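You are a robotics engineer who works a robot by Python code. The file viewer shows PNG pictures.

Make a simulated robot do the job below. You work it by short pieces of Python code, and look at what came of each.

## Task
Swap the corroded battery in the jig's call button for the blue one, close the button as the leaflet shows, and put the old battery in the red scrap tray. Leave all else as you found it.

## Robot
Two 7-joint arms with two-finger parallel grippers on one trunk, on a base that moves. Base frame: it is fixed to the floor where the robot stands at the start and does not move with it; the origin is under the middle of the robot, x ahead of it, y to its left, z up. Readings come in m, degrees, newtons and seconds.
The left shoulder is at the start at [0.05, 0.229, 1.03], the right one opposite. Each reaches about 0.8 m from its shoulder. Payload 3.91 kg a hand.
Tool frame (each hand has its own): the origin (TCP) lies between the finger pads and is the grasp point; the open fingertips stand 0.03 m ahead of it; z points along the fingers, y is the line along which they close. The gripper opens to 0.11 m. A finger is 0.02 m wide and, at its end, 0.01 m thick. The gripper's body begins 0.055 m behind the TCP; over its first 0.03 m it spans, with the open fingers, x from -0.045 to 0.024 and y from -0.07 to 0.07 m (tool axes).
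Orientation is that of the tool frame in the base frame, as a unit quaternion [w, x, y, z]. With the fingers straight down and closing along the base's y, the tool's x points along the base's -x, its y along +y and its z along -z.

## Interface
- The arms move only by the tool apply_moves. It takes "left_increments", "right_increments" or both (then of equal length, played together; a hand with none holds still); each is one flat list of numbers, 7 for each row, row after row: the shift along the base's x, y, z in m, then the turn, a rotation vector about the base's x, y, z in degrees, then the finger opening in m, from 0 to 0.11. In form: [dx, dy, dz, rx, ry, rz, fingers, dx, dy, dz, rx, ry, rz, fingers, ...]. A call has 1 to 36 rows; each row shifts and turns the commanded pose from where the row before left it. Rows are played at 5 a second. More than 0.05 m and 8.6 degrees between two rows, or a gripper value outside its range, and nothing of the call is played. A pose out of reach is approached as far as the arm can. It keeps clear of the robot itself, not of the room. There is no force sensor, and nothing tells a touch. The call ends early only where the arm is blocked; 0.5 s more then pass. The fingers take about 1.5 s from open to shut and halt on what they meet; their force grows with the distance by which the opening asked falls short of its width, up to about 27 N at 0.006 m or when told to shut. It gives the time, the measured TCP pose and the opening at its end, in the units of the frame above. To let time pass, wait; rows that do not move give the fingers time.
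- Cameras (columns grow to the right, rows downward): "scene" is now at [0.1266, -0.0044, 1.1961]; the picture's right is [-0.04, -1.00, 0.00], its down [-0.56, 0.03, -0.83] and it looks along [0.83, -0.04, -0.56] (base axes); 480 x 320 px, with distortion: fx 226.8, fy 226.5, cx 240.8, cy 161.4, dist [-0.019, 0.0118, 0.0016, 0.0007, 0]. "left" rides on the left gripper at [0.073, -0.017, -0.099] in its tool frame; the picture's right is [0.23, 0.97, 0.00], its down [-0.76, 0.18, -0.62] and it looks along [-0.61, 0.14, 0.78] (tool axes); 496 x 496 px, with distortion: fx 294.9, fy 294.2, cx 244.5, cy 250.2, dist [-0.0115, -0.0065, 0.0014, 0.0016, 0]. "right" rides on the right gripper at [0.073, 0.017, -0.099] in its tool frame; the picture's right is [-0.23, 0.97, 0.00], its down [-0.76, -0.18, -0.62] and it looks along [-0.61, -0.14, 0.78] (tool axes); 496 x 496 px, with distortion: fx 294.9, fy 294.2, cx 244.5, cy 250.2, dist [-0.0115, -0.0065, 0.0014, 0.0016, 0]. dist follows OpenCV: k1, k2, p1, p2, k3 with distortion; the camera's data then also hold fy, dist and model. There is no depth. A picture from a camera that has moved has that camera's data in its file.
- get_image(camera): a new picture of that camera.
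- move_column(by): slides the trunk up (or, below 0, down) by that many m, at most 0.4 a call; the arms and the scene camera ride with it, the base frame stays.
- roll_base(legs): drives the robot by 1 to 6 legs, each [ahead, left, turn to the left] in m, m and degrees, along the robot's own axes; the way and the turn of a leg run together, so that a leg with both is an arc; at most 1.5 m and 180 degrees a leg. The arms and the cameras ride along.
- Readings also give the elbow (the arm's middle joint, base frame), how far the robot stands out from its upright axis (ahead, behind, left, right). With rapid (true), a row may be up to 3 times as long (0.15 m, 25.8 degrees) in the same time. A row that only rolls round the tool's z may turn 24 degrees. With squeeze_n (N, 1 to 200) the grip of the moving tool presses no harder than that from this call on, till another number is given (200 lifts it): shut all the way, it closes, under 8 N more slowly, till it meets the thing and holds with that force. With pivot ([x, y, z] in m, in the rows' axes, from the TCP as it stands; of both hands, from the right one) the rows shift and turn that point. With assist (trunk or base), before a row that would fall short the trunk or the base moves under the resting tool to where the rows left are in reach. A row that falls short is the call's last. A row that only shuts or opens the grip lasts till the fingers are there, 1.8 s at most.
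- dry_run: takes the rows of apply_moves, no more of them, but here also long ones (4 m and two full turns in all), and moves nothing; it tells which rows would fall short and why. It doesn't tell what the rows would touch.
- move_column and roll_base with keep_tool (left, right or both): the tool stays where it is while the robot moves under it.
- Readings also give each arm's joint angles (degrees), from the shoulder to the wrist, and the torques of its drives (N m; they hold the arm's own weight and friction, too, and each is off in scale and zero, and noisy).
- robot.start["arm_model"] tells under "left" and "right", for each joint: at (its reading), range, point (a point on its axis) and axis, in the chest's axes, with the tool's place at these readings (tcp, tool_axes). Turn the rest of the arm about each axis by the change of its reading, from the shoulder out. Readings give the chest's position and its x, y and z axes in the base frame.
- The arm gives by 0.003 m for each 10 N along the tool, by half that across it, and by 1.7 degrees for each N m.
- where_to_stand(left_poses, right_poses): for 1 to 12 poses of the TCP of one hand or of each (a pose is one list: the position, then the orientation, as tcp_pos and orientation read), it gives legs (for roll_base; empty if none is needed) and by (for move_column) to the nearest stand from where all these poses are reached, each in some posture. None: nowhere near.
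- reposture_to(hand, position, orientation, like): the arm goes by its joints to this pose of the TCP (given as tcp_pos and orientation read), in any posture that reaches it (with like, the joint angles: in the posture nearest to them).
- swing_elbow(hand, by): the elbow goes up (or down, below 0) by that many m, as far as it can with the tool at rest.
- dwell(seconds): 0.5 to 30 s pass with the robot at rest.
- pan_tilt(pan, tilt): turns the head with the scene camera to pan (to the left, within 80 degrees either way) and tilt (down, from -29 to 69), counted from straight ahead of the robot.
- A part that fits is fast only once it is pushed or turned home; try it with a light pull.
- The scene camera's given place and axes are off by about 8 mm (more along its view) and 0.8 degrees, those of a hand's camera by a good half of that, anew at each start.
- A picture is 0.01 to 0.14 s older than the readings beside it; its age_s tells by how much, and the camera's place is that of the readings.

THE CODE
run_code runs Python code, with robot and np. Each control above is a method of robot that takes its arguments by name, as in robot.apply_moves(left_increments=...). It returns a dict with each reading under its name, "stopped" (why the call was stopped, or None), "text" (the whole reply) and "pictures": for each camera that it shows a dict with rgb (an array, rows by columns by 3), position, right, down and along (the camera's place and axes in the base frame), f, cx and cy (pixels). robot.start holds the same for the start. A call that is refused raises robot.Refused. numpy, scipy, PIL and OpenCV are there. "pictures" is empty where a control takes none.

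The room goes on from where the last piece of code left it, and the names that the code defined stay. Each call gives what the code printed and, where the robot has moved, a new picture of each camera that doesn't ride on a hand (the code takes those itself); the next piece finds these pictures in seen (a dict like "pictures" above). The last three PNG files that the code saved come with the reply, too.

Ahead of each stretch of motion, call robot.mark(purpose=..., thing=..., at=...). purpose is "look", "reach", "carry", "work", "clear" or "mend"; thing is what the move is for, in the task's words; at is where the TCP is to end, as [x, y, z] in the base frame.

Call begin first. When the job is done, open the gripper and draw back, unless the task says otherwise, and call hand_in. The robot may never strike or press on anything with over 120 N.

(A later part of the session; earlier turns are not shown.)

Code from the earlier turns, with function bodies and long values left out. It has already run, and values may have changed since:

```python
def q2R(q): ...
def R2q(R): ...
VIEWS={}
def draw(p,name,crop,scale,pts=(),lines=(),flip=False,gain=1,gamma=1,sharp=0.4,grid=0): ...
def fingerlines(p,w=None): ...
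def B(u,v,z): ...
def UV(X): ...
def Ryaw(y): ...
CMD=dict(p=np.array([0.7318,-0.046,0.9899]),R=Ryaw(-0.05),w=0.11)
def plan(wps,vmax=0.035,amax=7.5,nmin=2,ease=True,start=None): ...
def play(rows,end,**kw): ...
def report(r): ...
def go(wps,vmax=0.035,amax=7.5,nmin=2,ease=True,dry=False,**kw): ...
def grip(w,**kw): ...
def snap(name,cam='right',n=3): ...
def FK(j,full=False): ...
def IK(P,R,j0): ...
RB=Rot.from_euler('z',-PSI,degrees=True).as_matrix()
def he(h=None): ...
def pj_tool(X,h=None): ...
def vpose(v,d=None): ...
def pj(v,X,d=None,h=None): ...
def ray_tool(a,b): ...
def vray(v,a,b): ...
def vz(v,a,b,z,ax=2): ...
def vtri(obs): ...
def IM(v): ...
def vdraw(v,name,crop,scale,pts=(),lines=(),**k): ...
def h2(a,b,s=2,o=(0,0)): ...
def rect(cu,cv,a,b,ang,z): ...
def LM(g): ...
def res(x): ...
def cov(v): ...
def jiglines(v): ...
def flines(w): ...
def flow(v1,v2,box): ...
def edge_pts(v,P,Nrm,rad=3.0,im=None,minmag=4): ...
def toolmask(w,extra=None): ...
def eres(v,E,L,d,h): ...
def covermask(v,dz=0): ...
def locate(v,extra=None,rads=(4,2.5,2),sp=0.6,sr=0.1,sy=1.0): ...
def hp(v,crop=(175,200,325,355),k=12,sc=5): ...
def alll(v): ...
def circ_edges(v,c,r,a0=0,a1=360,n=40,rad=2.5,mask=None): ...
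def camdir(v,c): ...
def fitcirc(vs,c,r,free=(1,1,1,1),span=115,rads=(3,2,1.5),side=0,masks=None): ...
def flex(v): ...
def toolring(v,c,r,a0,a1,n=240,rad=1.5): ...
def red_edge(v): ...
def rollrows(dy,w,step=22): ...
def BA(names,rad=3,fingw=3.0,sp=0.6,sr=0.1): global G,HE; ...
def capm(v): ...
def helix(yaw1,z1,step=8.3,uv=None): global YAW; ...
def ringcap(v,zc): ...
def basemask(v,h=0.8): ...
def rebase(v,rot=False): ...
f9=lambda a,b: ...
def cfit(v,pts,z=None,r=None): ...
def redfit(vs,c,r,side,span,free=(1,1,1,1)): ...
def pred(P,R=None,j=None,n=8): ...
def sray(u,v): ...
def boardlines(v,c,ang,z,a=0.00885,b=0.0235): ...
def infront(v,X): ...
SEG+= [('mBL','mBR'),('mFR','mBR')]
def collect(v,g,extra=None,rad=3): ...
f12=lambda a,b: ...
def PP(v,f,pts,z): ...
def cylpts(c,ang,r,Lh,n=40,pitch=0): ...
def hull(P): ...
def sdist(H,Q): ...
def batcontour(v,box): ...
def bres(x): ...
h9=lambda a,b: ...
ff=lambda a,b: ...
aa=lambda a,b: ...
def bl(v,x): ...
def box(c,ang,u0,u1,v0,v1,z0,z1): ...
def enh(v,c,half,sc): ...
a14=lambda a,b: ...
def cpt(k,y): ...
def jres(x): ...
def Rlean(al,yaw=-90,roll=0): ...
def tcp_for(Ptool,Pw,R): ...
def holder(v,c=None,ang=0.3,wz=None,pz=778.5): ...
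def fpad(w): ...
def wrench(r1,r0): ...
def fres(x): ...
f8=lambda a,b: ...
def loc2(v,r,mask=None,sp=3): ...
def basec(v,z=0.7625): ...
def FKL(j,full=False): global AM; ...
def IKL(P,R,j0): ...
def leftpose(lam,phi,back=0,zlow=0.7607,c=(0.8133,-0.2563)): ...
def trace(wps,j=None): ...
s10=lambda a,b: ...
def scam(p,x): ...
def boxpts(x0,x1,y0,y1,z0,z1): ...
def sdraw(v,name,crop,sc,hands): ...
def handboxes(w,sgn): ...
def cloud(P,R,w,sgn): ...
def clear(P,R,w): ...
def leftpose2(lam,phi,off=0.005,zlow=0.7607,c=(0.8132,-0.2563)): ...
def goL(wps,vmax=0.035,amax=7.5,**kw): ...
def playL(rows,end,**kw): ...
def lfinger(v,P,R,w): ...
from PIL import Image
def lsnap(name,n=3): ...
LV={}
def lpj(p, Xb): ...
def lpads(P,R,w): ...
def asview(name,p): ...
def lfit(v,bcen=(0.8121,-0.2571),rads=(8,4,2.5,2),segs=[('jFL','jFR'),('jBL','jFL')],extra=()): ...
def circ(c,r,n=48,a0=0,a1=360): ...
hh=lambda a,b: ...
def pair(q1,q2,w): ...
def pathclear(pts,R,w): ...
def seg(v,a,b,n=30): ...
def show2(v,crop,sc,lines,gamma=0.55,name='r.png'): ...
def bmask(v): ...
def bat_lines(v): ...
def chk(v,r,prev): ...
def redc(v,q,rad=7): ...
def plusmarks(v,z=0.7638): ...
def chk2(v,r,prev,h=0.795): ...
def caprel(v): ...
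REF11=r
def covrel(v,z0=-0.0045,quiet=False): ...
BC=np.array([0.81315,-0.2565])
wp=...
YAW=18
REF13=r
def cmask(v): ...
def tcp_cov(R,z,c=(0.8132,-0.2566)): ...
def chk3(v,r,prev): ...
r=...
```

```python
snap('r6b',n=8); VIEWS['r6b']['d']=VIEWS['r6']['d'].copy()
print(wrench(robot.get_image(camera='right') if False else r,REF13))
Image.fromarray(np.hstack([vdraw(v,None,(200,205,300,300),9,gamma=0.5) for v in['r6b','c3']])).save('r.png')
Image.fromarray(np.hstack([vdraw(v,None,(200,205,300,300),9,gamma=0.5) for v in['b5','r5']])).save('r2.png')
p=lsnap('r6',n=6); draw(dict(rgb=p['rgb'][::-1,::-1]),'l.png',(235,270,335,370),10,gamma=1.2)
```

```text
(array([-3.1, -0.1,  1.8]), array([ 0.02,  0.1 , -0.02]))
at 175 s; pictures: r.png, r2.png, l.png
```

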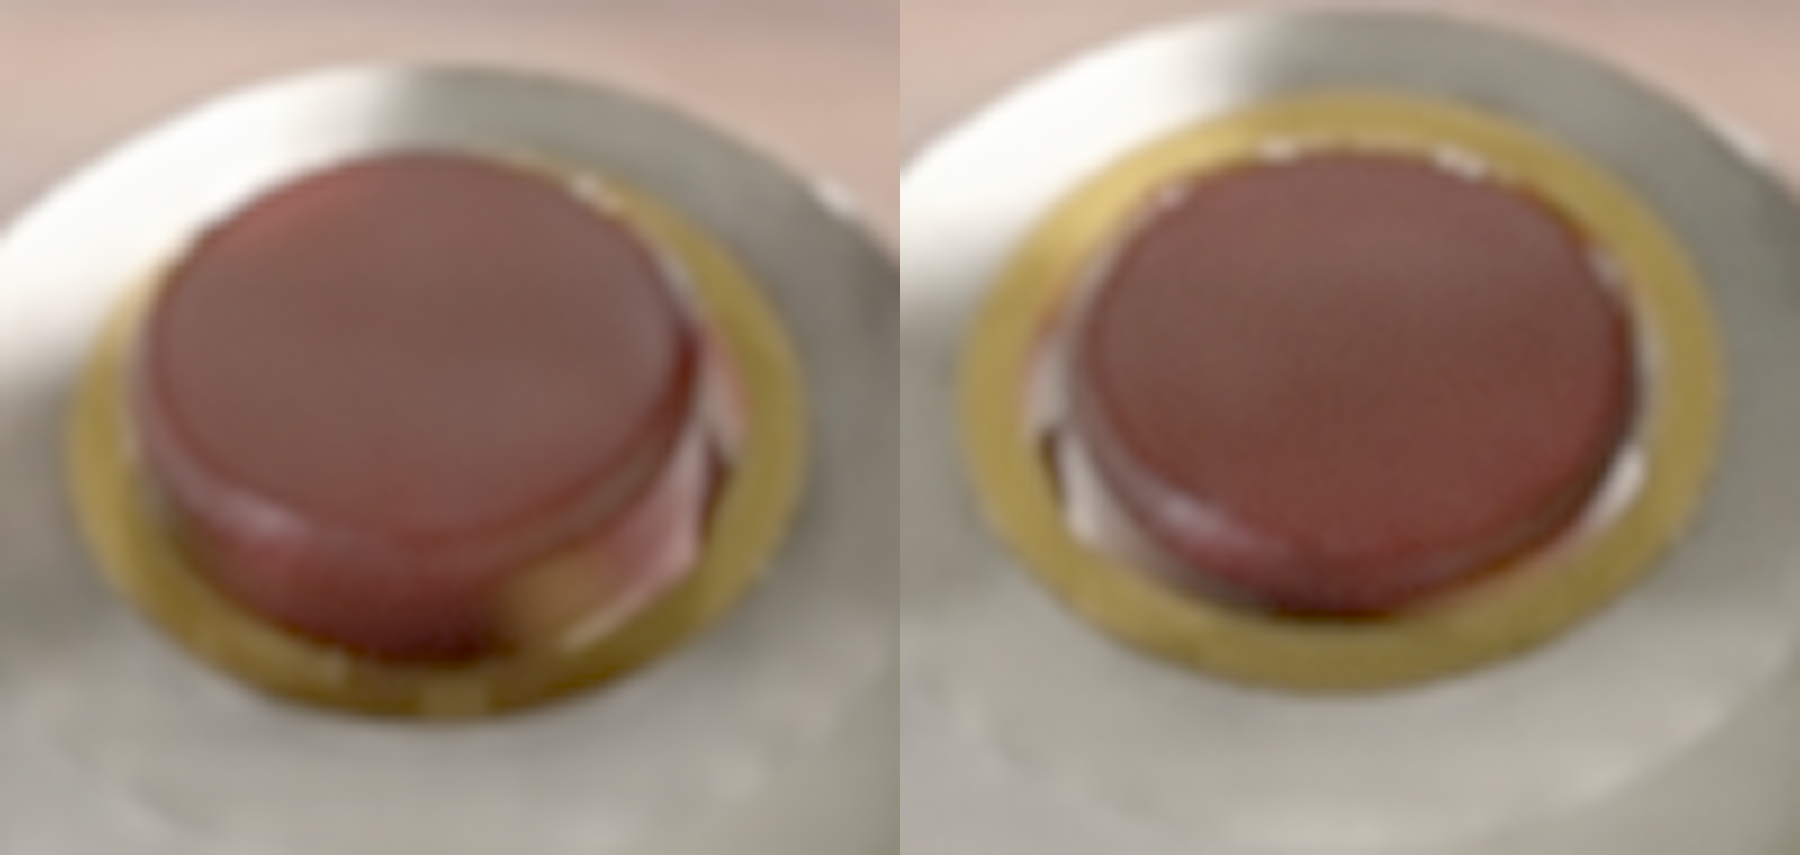

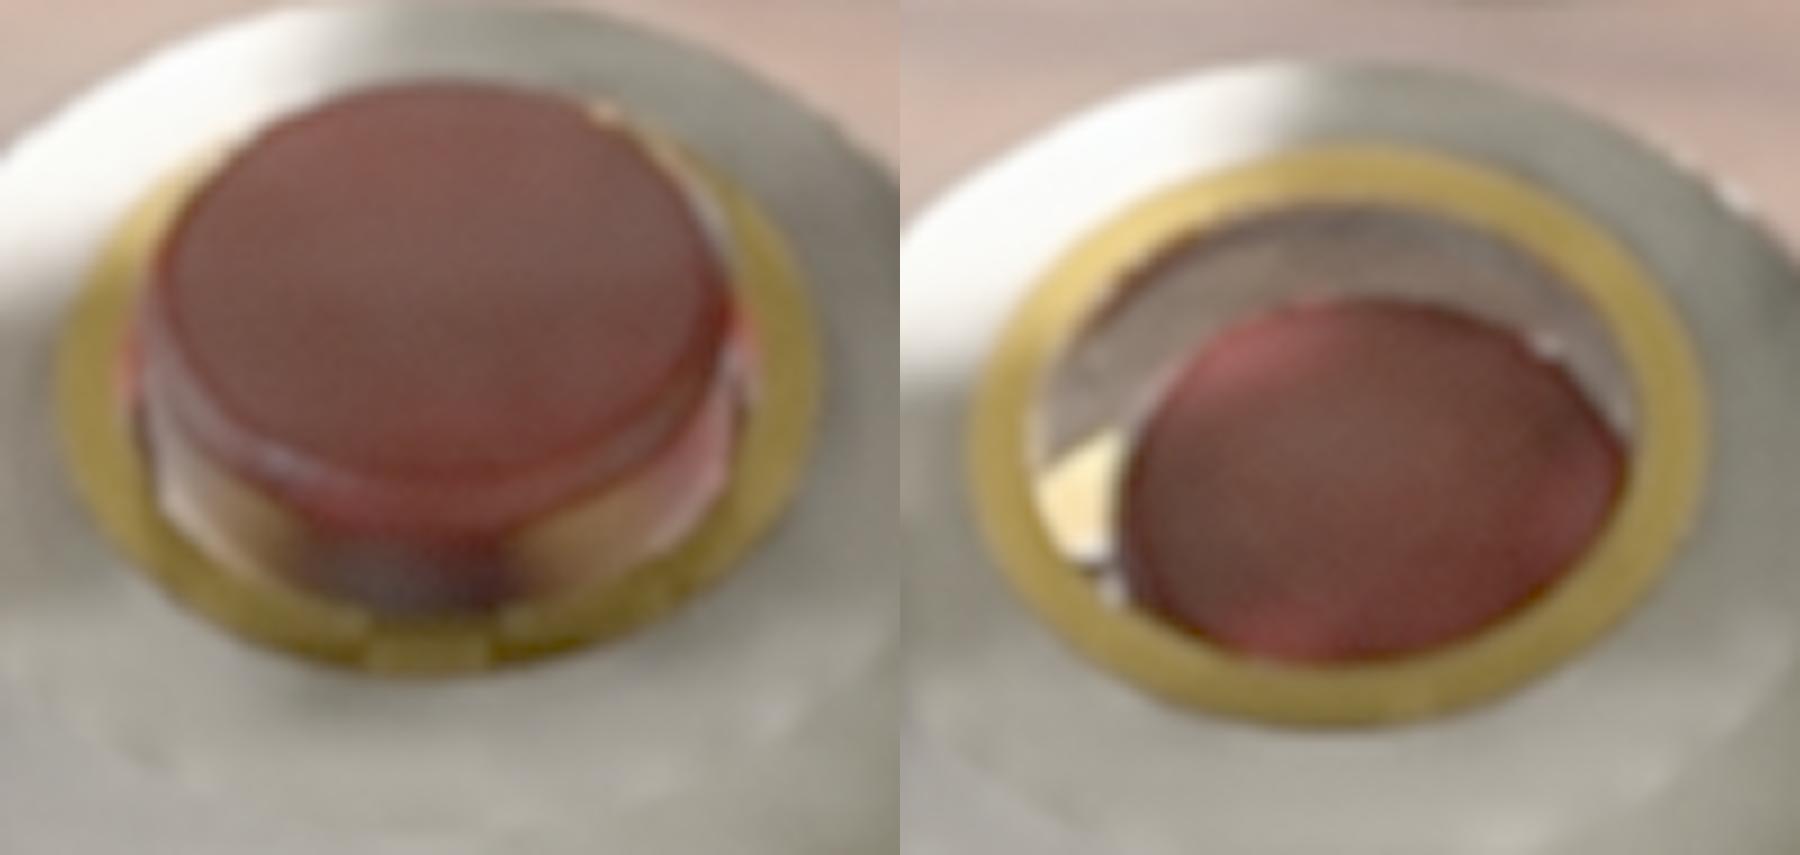

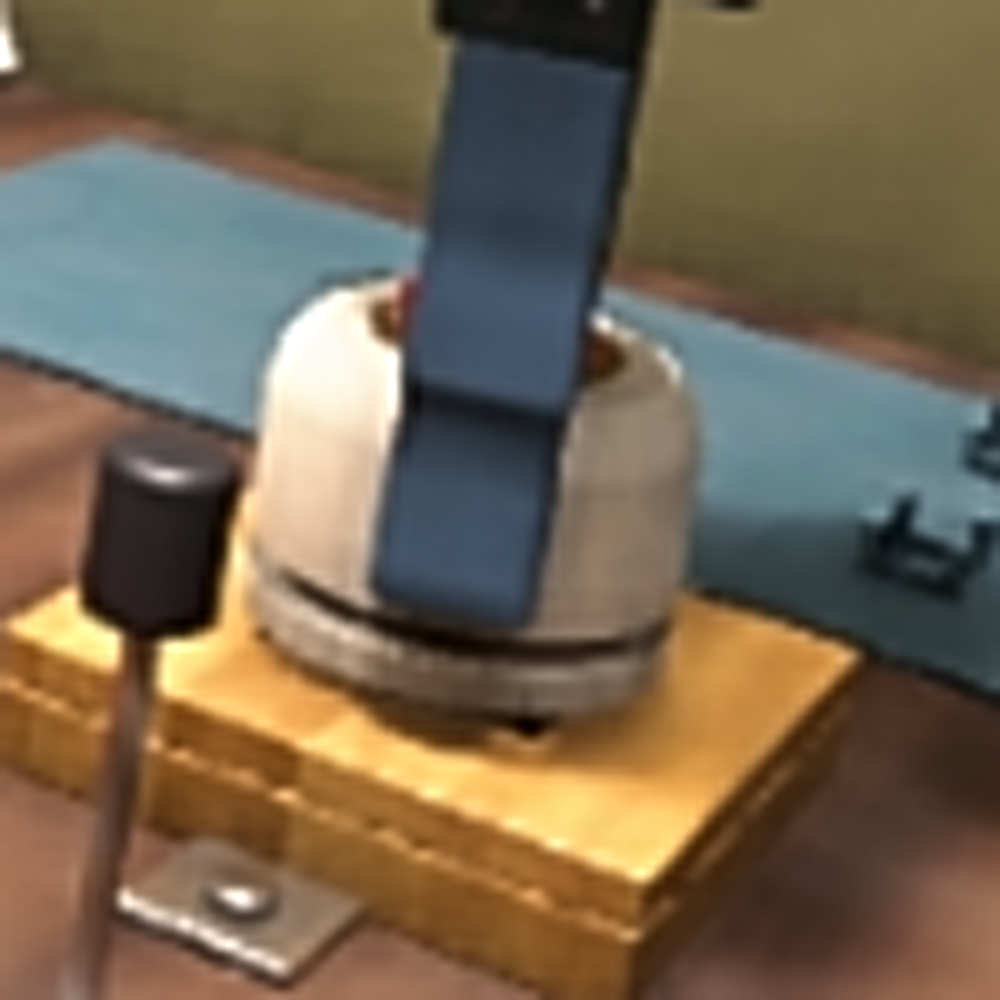

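```python
def ldraw(v,crop=(245,290,325,360),sc=12,**k): return draw(dict(rgb=LV[v]['rgb'][::-1,::-1]),None,crop,sc,**k)
Image.fromarray(np.hstack([ldraw('r6',gamma=1.1),ldraw('t4',gamma=1.1)])).save('l.png')
print(LV['r6']['position'],LV['t4']['position'])
Image.fromarray(np.hstack([vdraw(v,None,(175,300,325,400),6,gamma=0.7,lines=[pj(v,circ([*BC,0.7633],0.02955)),pj(v,circ([*BC,0.7575],0.02955))]) for v in['r6b','r5']])).save('r.png')
```

```text
[0.6476 0.2274 0.9181] [0.6479 0.2275 0.918 ]
at 175 s; pictures: l.png, r.png
```

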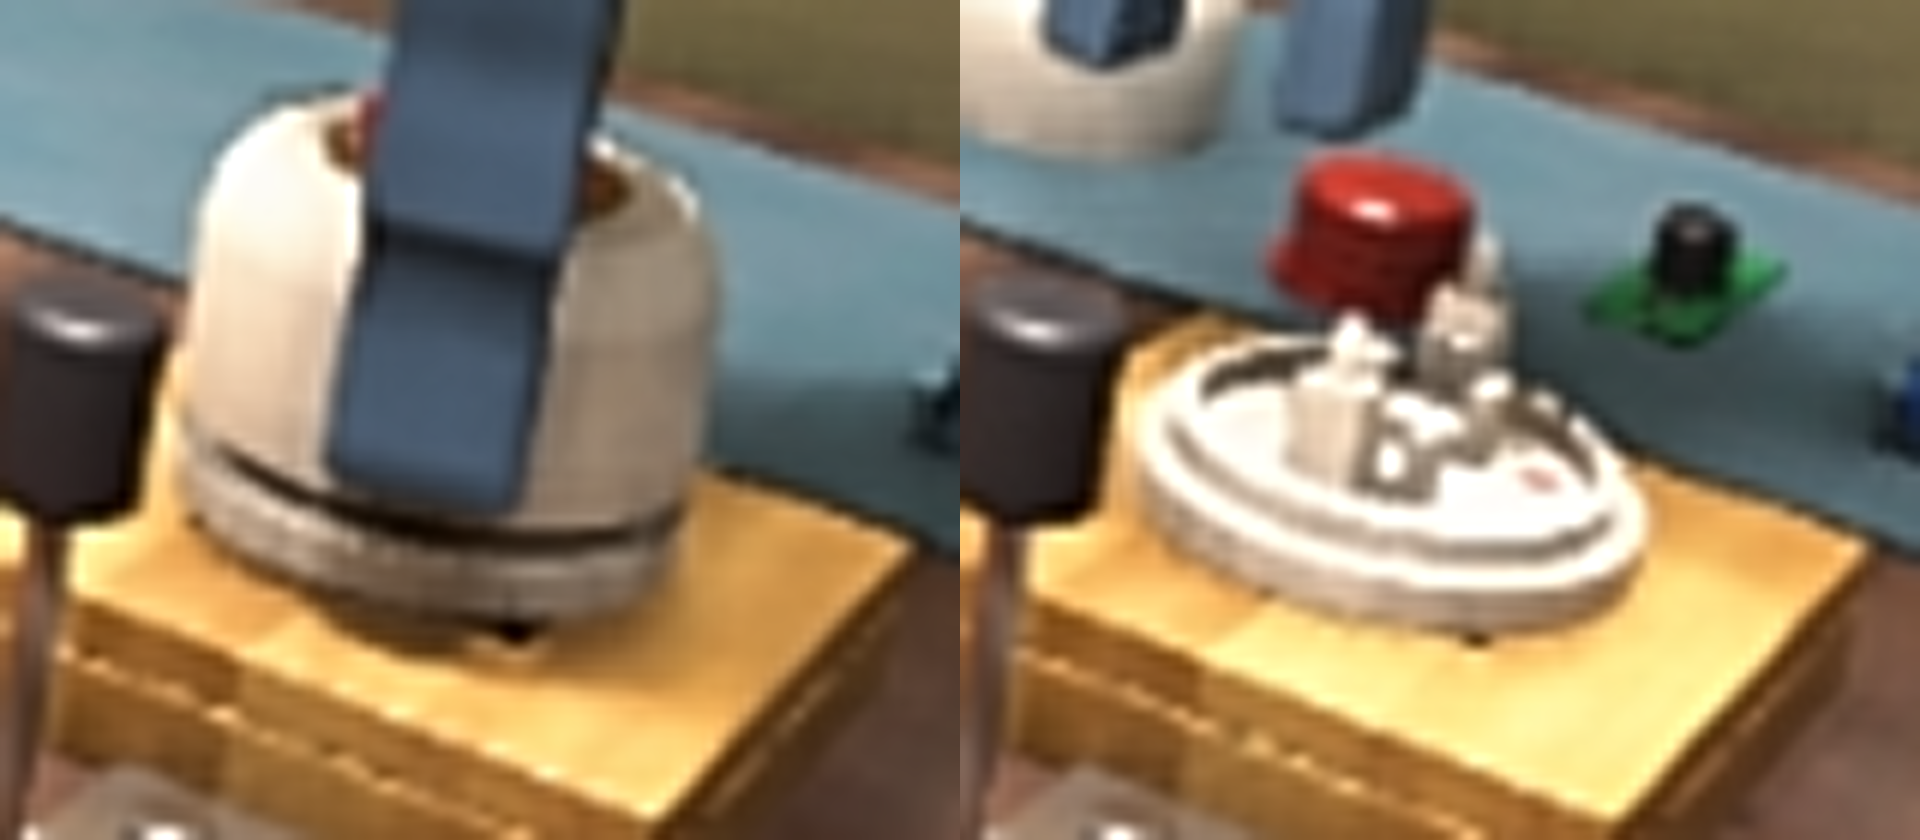

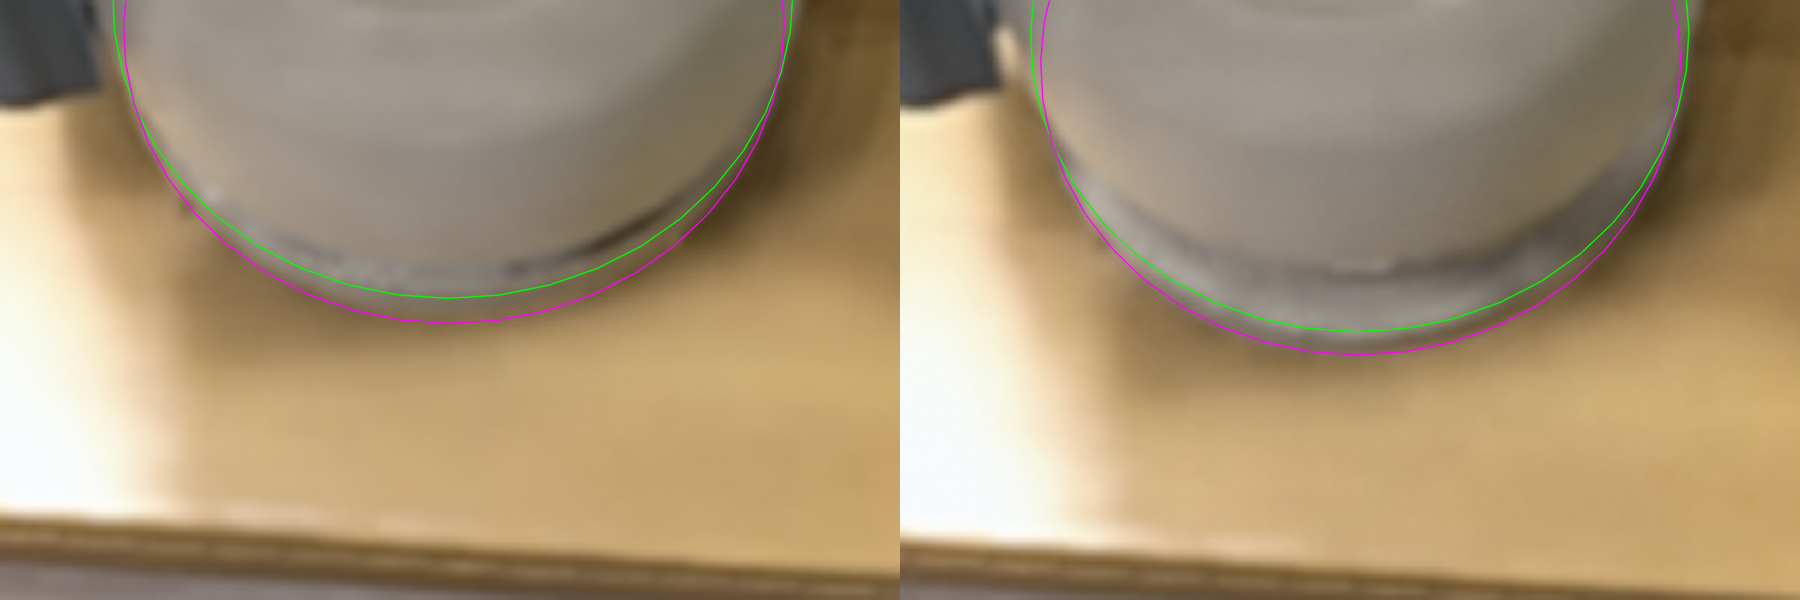

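```python
r=go([(CMD['p']+RB.T@np.array([-0.0006,0.0002,-0.0042]),None,None)],vmax=0.002)
print(wrench(r,REF13))
chk3('r7',r,'r6')
Image.fromarray(np.hstack([vdraw(v,None,(150,170,350,400),4,gamma=0.7) for v in['r7','b5']])).save('r.png')
p=lsnap('r7',n=6); Image.fromarray(np.hstack([ldraw('r7',gamma=1.1),ldraw('r6',gamma=1.1)])).save('l.png')
```

```text
t 176.0 stop None cmd [ 0.8121 -0.2565  0.8003] err mm [1.3 0.1 5.3] deg [ 0.22  0.13 -0.29] w 0.0571
   j [-48.4, 121.1, 48.1, 104.5, -71.4, 80.8, -161.4] tq [7.73, 4.28, 4.05, -1.83, -0.42, -1.02, 0.05] elbow [ 0.562 -0.419  1.038]
(array([-3.9, -1.7,  9.3]), array([0.03, 0.28, 0.  ]))
r7 d [-0.43 -0.09  3.85  0.11  0.02 -0.03] 63 0.2
tcp [ 811.63 -256.64  804.15]
ring [ 812.27 -256.34  799.73] in tool [-0.7   0.08  4.42] 0.13
at 176 s; pictures: scene, r.png, l.png
```

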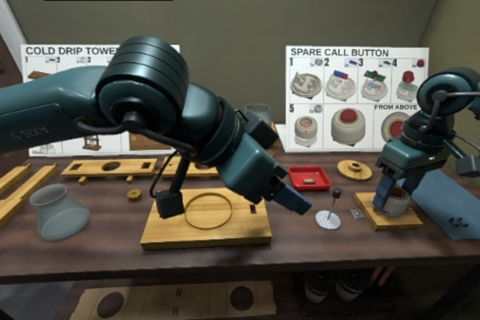

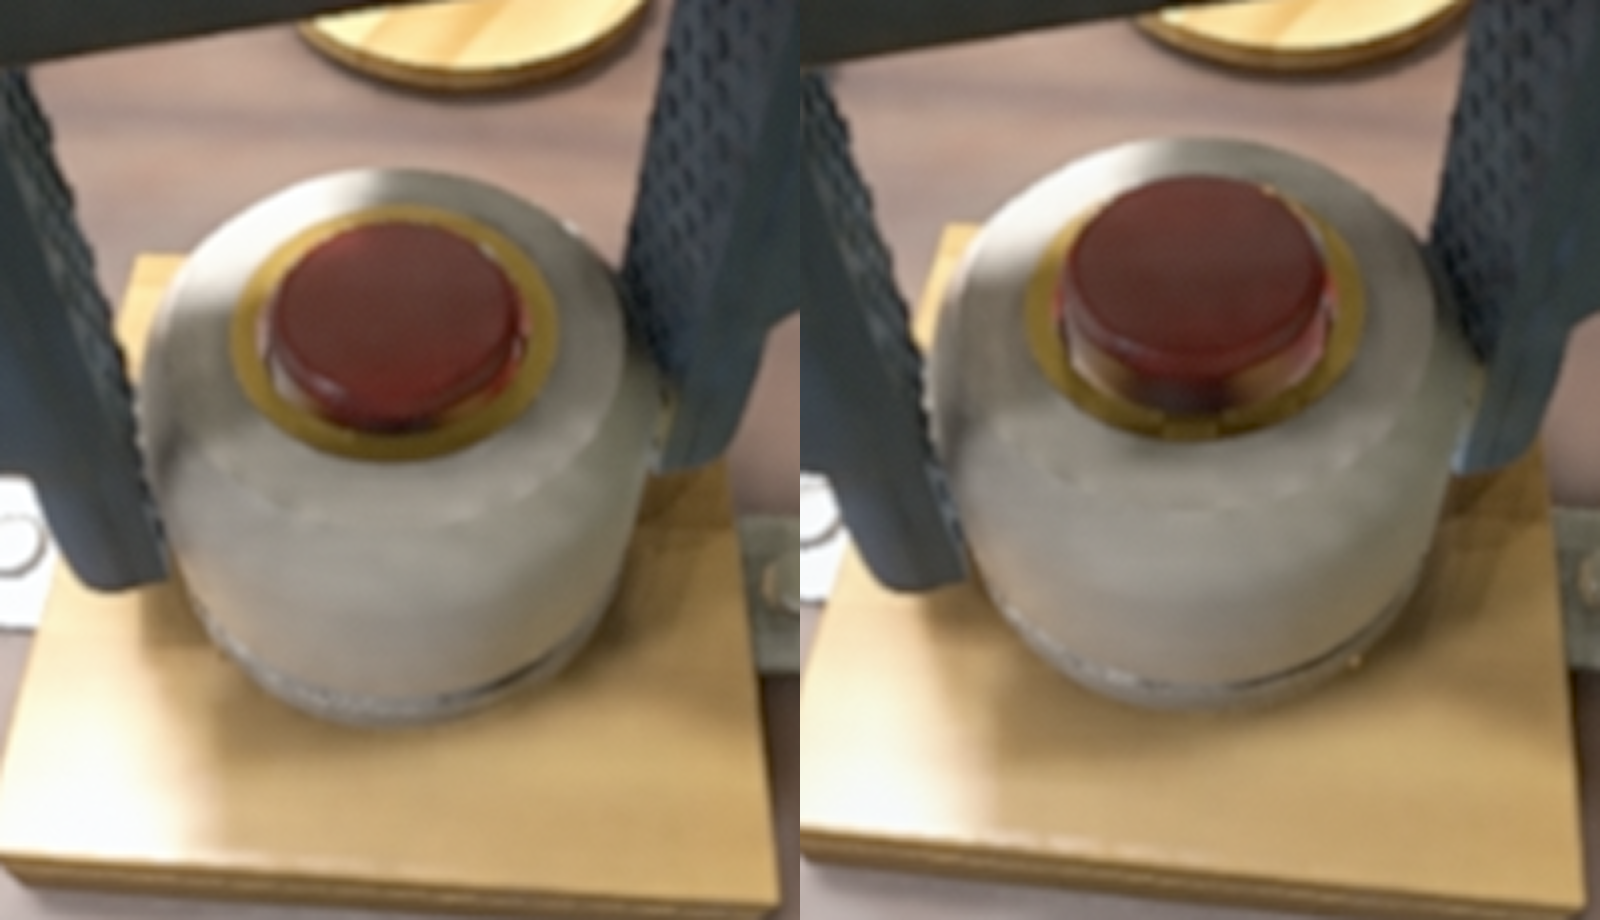

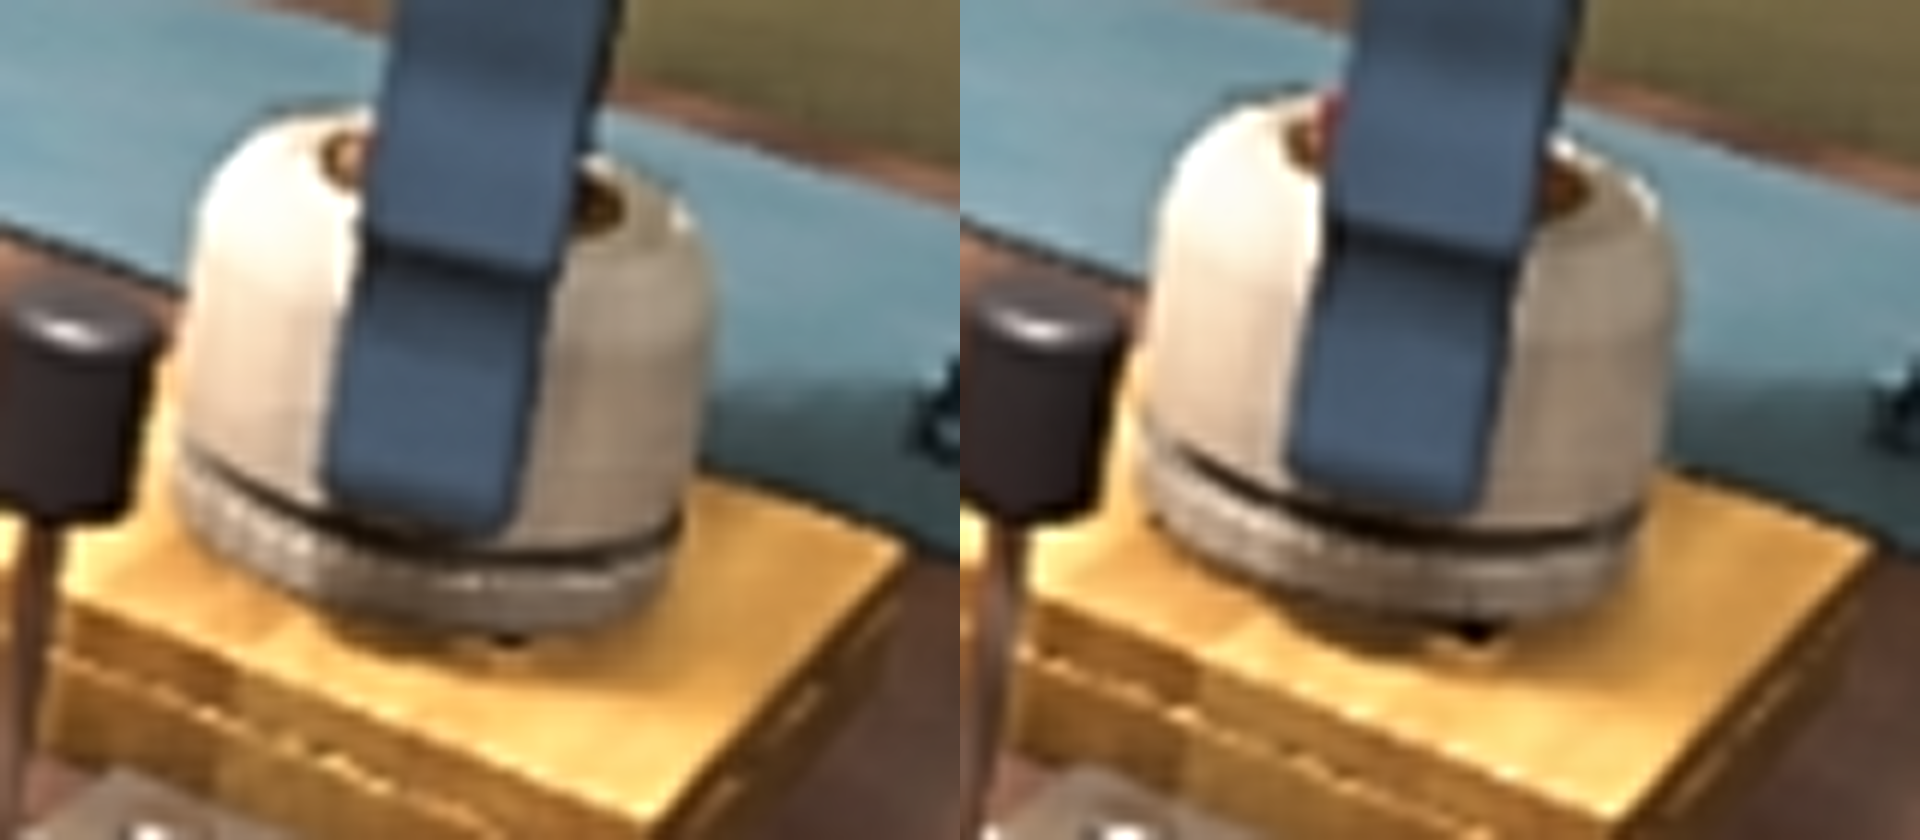

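```python
robot.mark(purpose='work',thing='white cover (screw it shut)',at=[float(x) for x in B(*BC,0.798)])
uv0=UV(CMD['p'])[:2]
r=helix(-90,CMD['p'][2]+0.0008,step=8.3,uv=(uv0[0]-0.0001,uv0[1]-0.0007))
print(wrench(r,REF11))
chk3('r8',r,'q5')
Image.fromarray(np.hstack([vdraw(v,None,(150,170,350,400),4,gamma=0.9) for v in['r8','c2']])).save('r.png')
p=lsnap('r8',n=6); Image.fromarray(np.hstack([ldraw('r8',gamma=1.1),ldraw('r7',gamma=1.1)])).save('l.png')
```

```text
t 179.3 stop None cmd [ 0.812  -0.2572  0.8011] err mm [1.7 2.  2.4] deg [ 0.37 -0.44  0.26] w 0.0571
   j [-42.1, 124.5, 38.9, 104.8, -67.4, 75.6, -55.6] tq [9.69, 3.65, 3.3, -3.03, -0.59, 0.33, 0.08] elbow [ 0.562 -0.407  1.062]
(array([0. , 4. , 3.1]), array([-0.08,  0.  ,  0.04]))
r8 d [ 1.51  1.94  2.63  0.09 -0.08  0.87] 72 0.08
tcp [ 813.46 -255.31  803.73]
ring [ 813.49 -256.49  798.64] in tool [-1.19  0.    5.09] 0.09
at 179 s; pictures: scene, r.png, l.png
```

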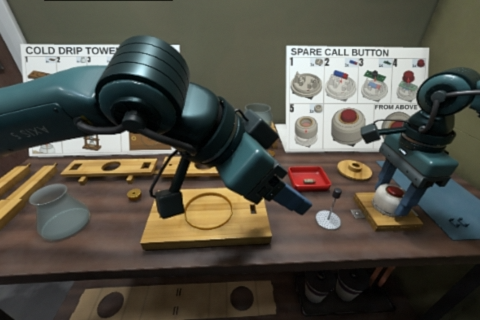

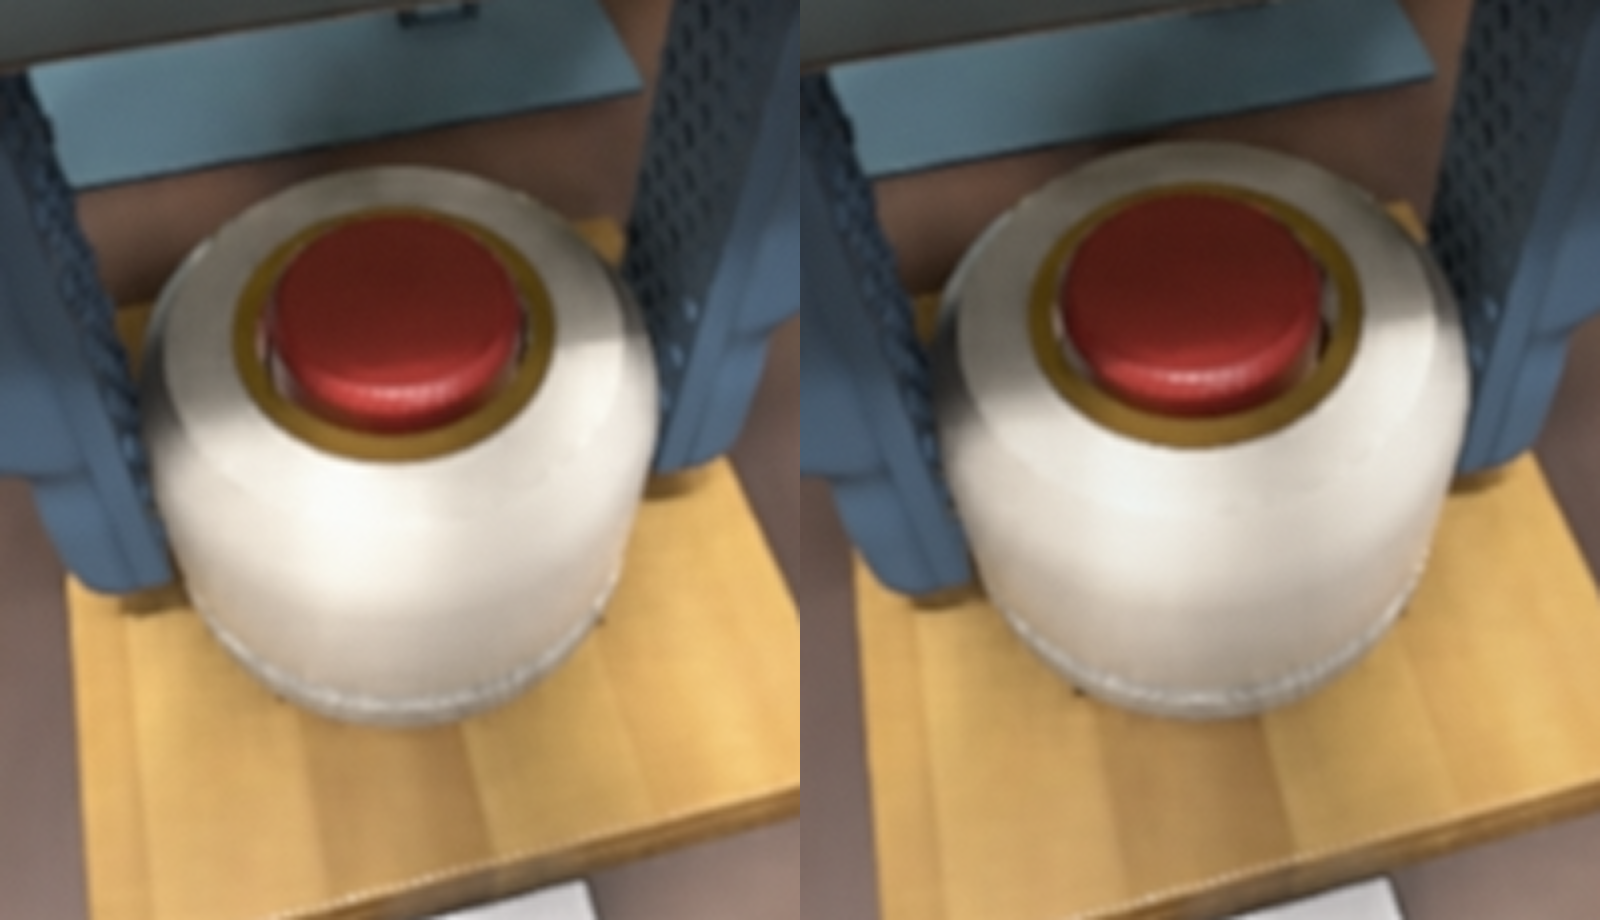

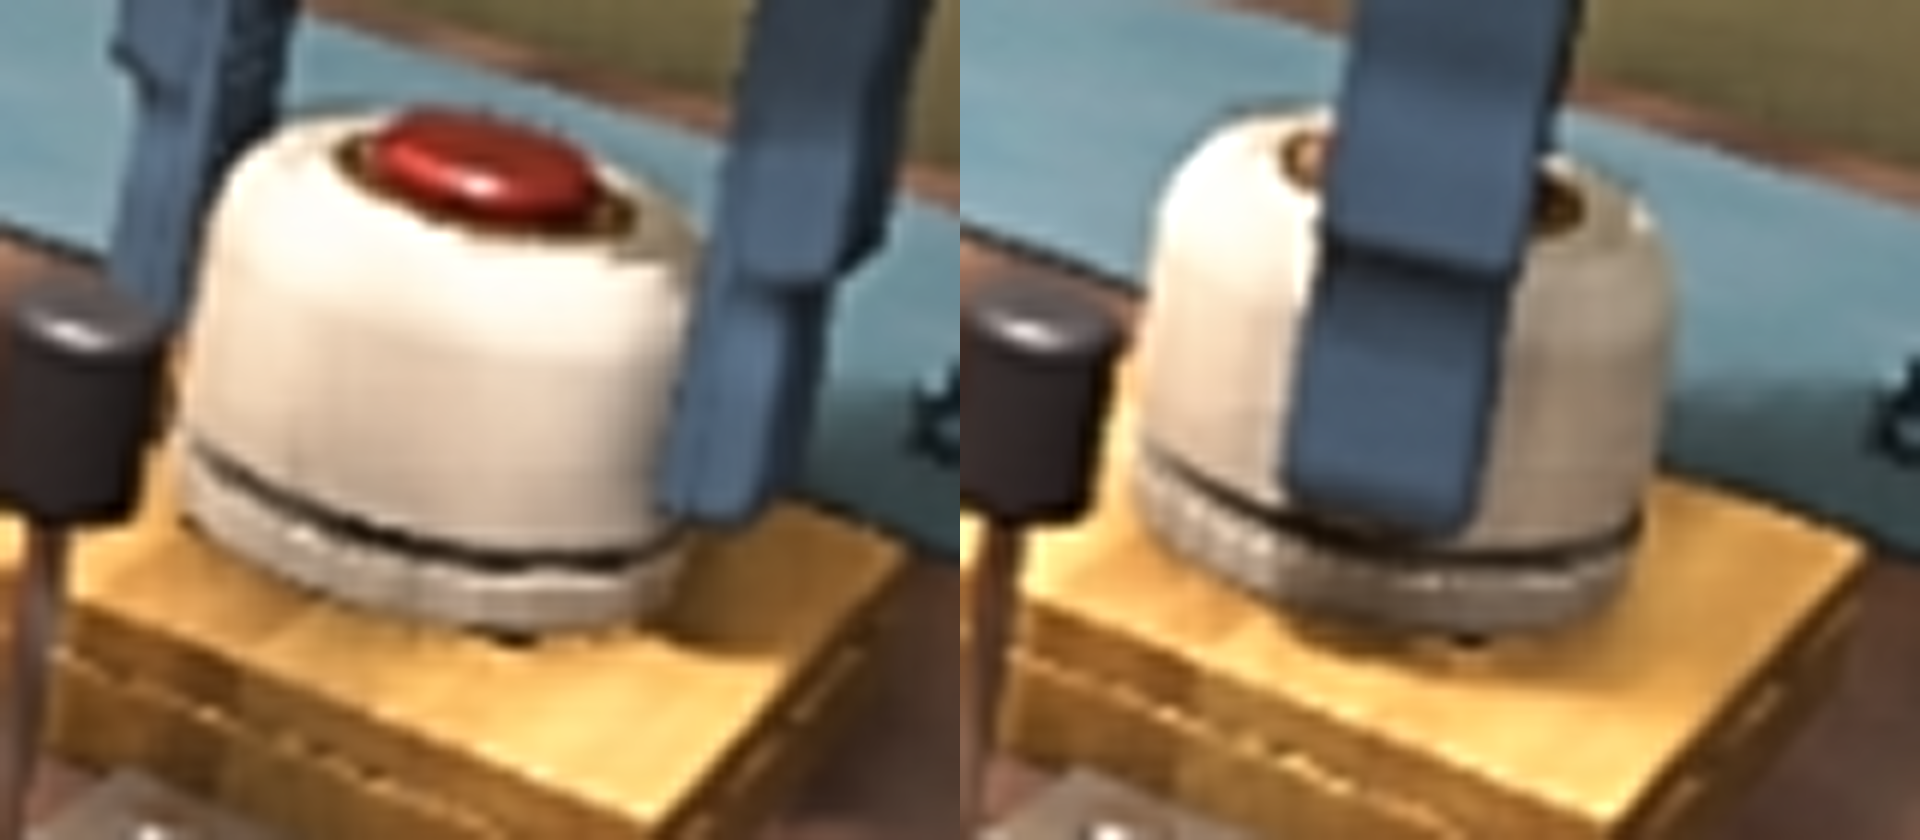

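```python
def helix2(yaw1,dz,C,ex=0.001,step=8.4,w=None):
    global YAW
    dy=yaw1-YAW; n=int(np.ceil(abs(dy)/step))+1; wt=np.ones(n); wt[0]=wt[-1]=.5; f=np.cumsum(wt)/wt.sum()
    p0=CMD['p'].copy(); w=CMD['w'] if w is None else w
    def tp(y,ff):
        p=B(*C,0)+Ryaw(y).apply([ex,0,0]); p[2]=p0[2]+dz*ff; return p
    e0=p0-tp(YAW,0); rows=[]; pp=p0; yy=YAW
    for k,ff in enumerate(f):
        y=YAW+dy*ff; p=tp(y,ff)+e0*max(0,1-(k+1)/min(3,n)); rows.append([*(p-pp),0,0,y-yy,w]); pp,yy=p,y
    YAW=yaw1; return play(rows,dict(p=pp,R=Ryaw(yaw1),w=w))
CC=(0.8118,-0.2570)
r=helix2(-300,-0.0017,CC)
print(wrench(r,REF11))
snap('r9'); VIEWS['r9']['d']=np.r_[1,1,2,VIEWS['c0']['d'][3:]]; locate('r9',cmask('r9'),rads=(5,3,2),sp=3,sr=0.12); print(vpose('r9')[0]*1000); covrel('r9')
Image.fromarray(np.hstack([vdraw(v,None,(150,170,350,400),4,gamma=0.9) for v in['r9','c1']])).save('r.png')
p=lsnap('r9',n=6); Image.fromarray(np.hstack([ldraw('r9',gamma=1.1),ldraw('r8',gamma=1.1)])).save('l.png')
```

```text
t 184.9 stop None cmd [ 0.8113 -0.2579  0.7994] err mm [2.4 0.3 2.7] deg [0.36 0.04 0.1 ] w 0.0571
   j [-32.2, 136.3, 19.8, 104.5, -54.3, 63.3, 146.9] tq [9.22, 4.96, 2.65, -3.56, -0.59, -0.44, 0.08] elbow [ 0.561 -0.371  1.115]
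(array([-3.8,  3.4,  5.8]), array([-0.21, -0.09,  0.05]))
r9 d [ 0.47  1.26  3.53 -0.03  0.02  0.44] 57 0.19
[ 811.772  -256.6048  802.9298]
ring [ 812.39 -255.55  797.69] in tool [-1.23 -0.02  5.24] 0.18
at 185 s; pictures: scene, r.png, l.png
```

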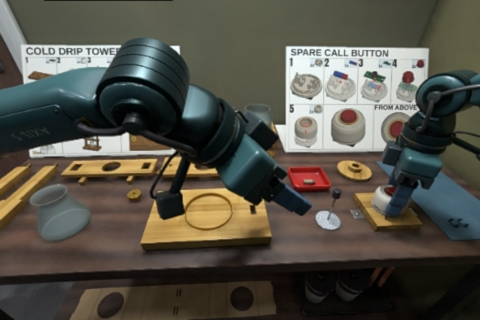

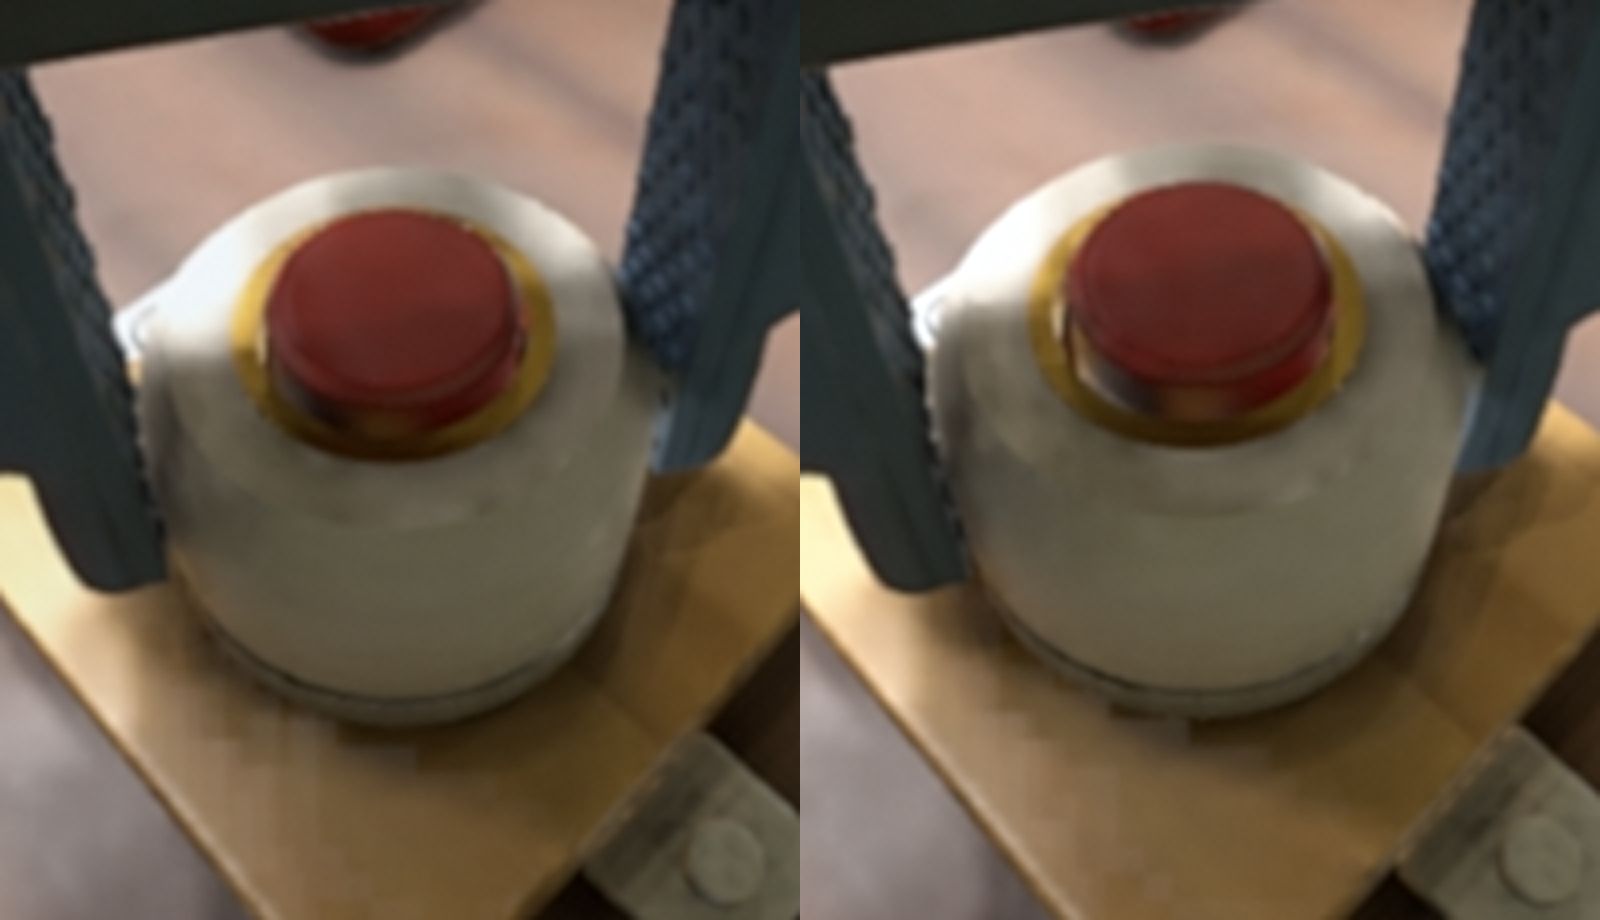

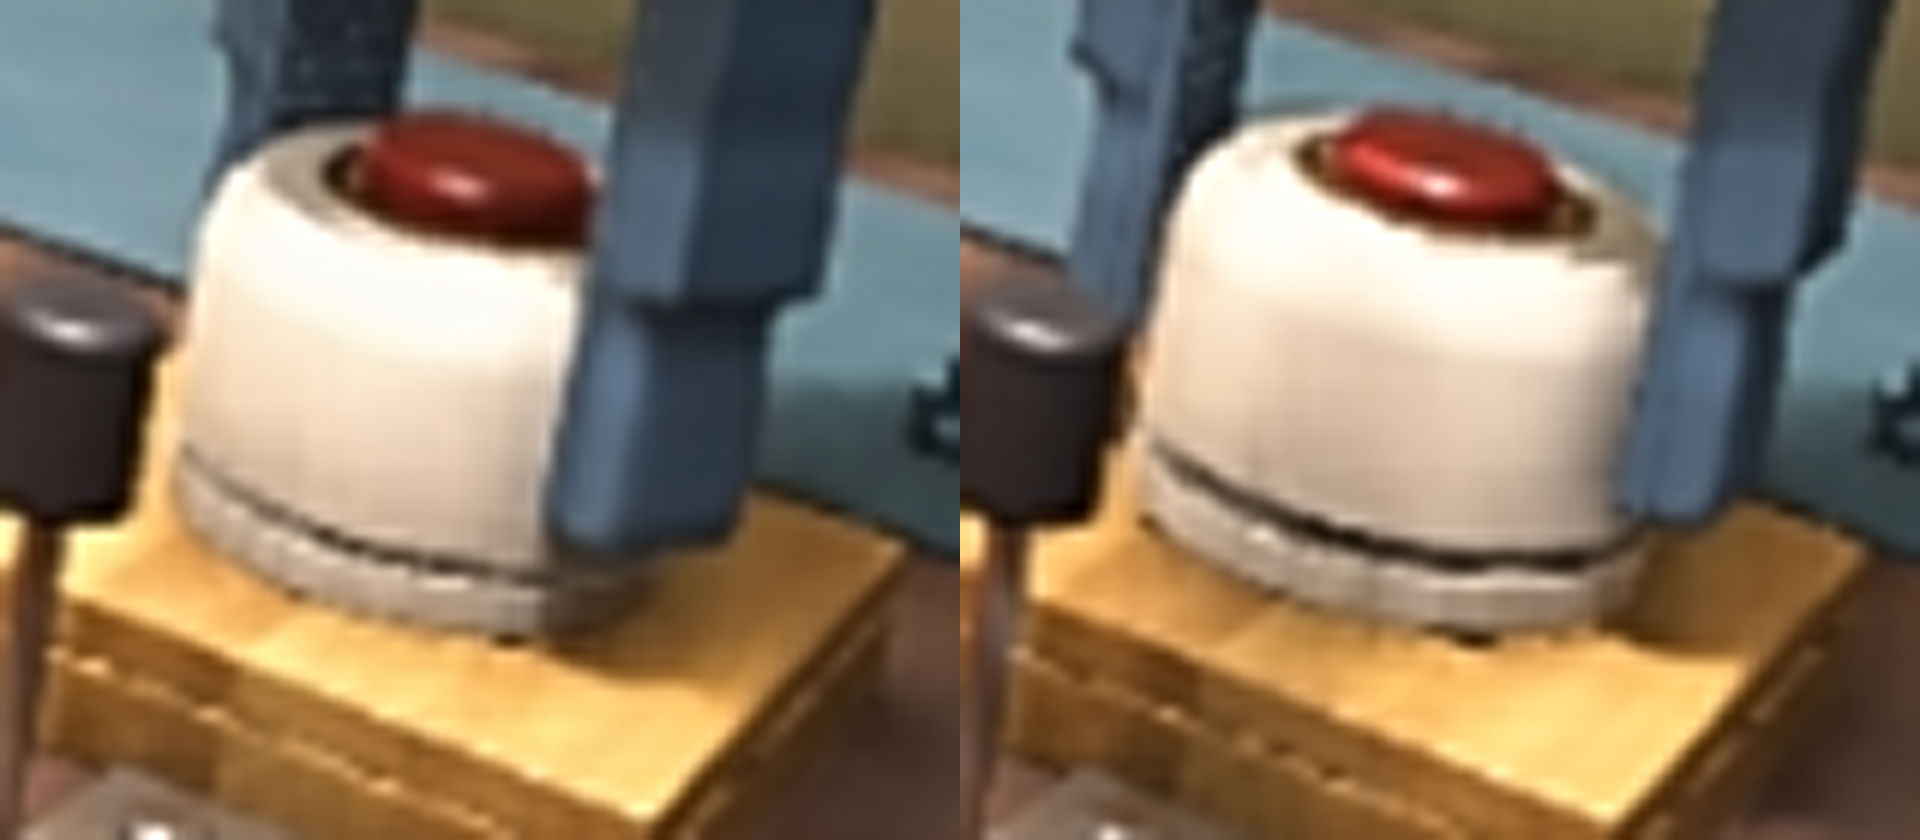

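```python
pc=B(0.8123,-0.2571,0.8018)
d_=pc-CMD['p']
rows=[[*d_,0,0,0,0.0],[0,0,0,0,0,0,0.072]]+rollrows(320,0.072)
print(robot.dry_run(right_increments=[float(x) for row in rows for x in row])['text'])
r=play(rows,dict(p=pc,R=Ryaw(20),w=0.072)); YAW=20
REF14=r
chk3('u1',r,'r7')
Image.fromarray(np.hstack([vdraw(v,None,(150,170,350,400),4,gamma=0.8) for v in['u1','b5']])).save('r.png')
```

```text
every row is in reach
t 189.2 stop None cmd [ 0.8123 -0.2571  0.8018] err mm [ 1.1 -0.4  1. ] deg [ 0.12 -0.1  -0.18] w 0.0725
   j [-49.6, 120.4, 49.4, 104.5, -72.2, 81.1, -163.4] tq [10.8, 4.22, 5.7, -2.03, 0.04, 0.03, -0.04] elbow [ 0.562 -0.418  1.034]
u1 d [ 0.13 -0.85 -0.26  0.11  0.01  0.11] 58 0.19
tcp [ 812.43 -257.95  801.54]
ring [ 811.88 -256.64  797.19] in tool [0.07 1.41 4.35] 0.25
at 189 s; pictures: scene, r.png
```

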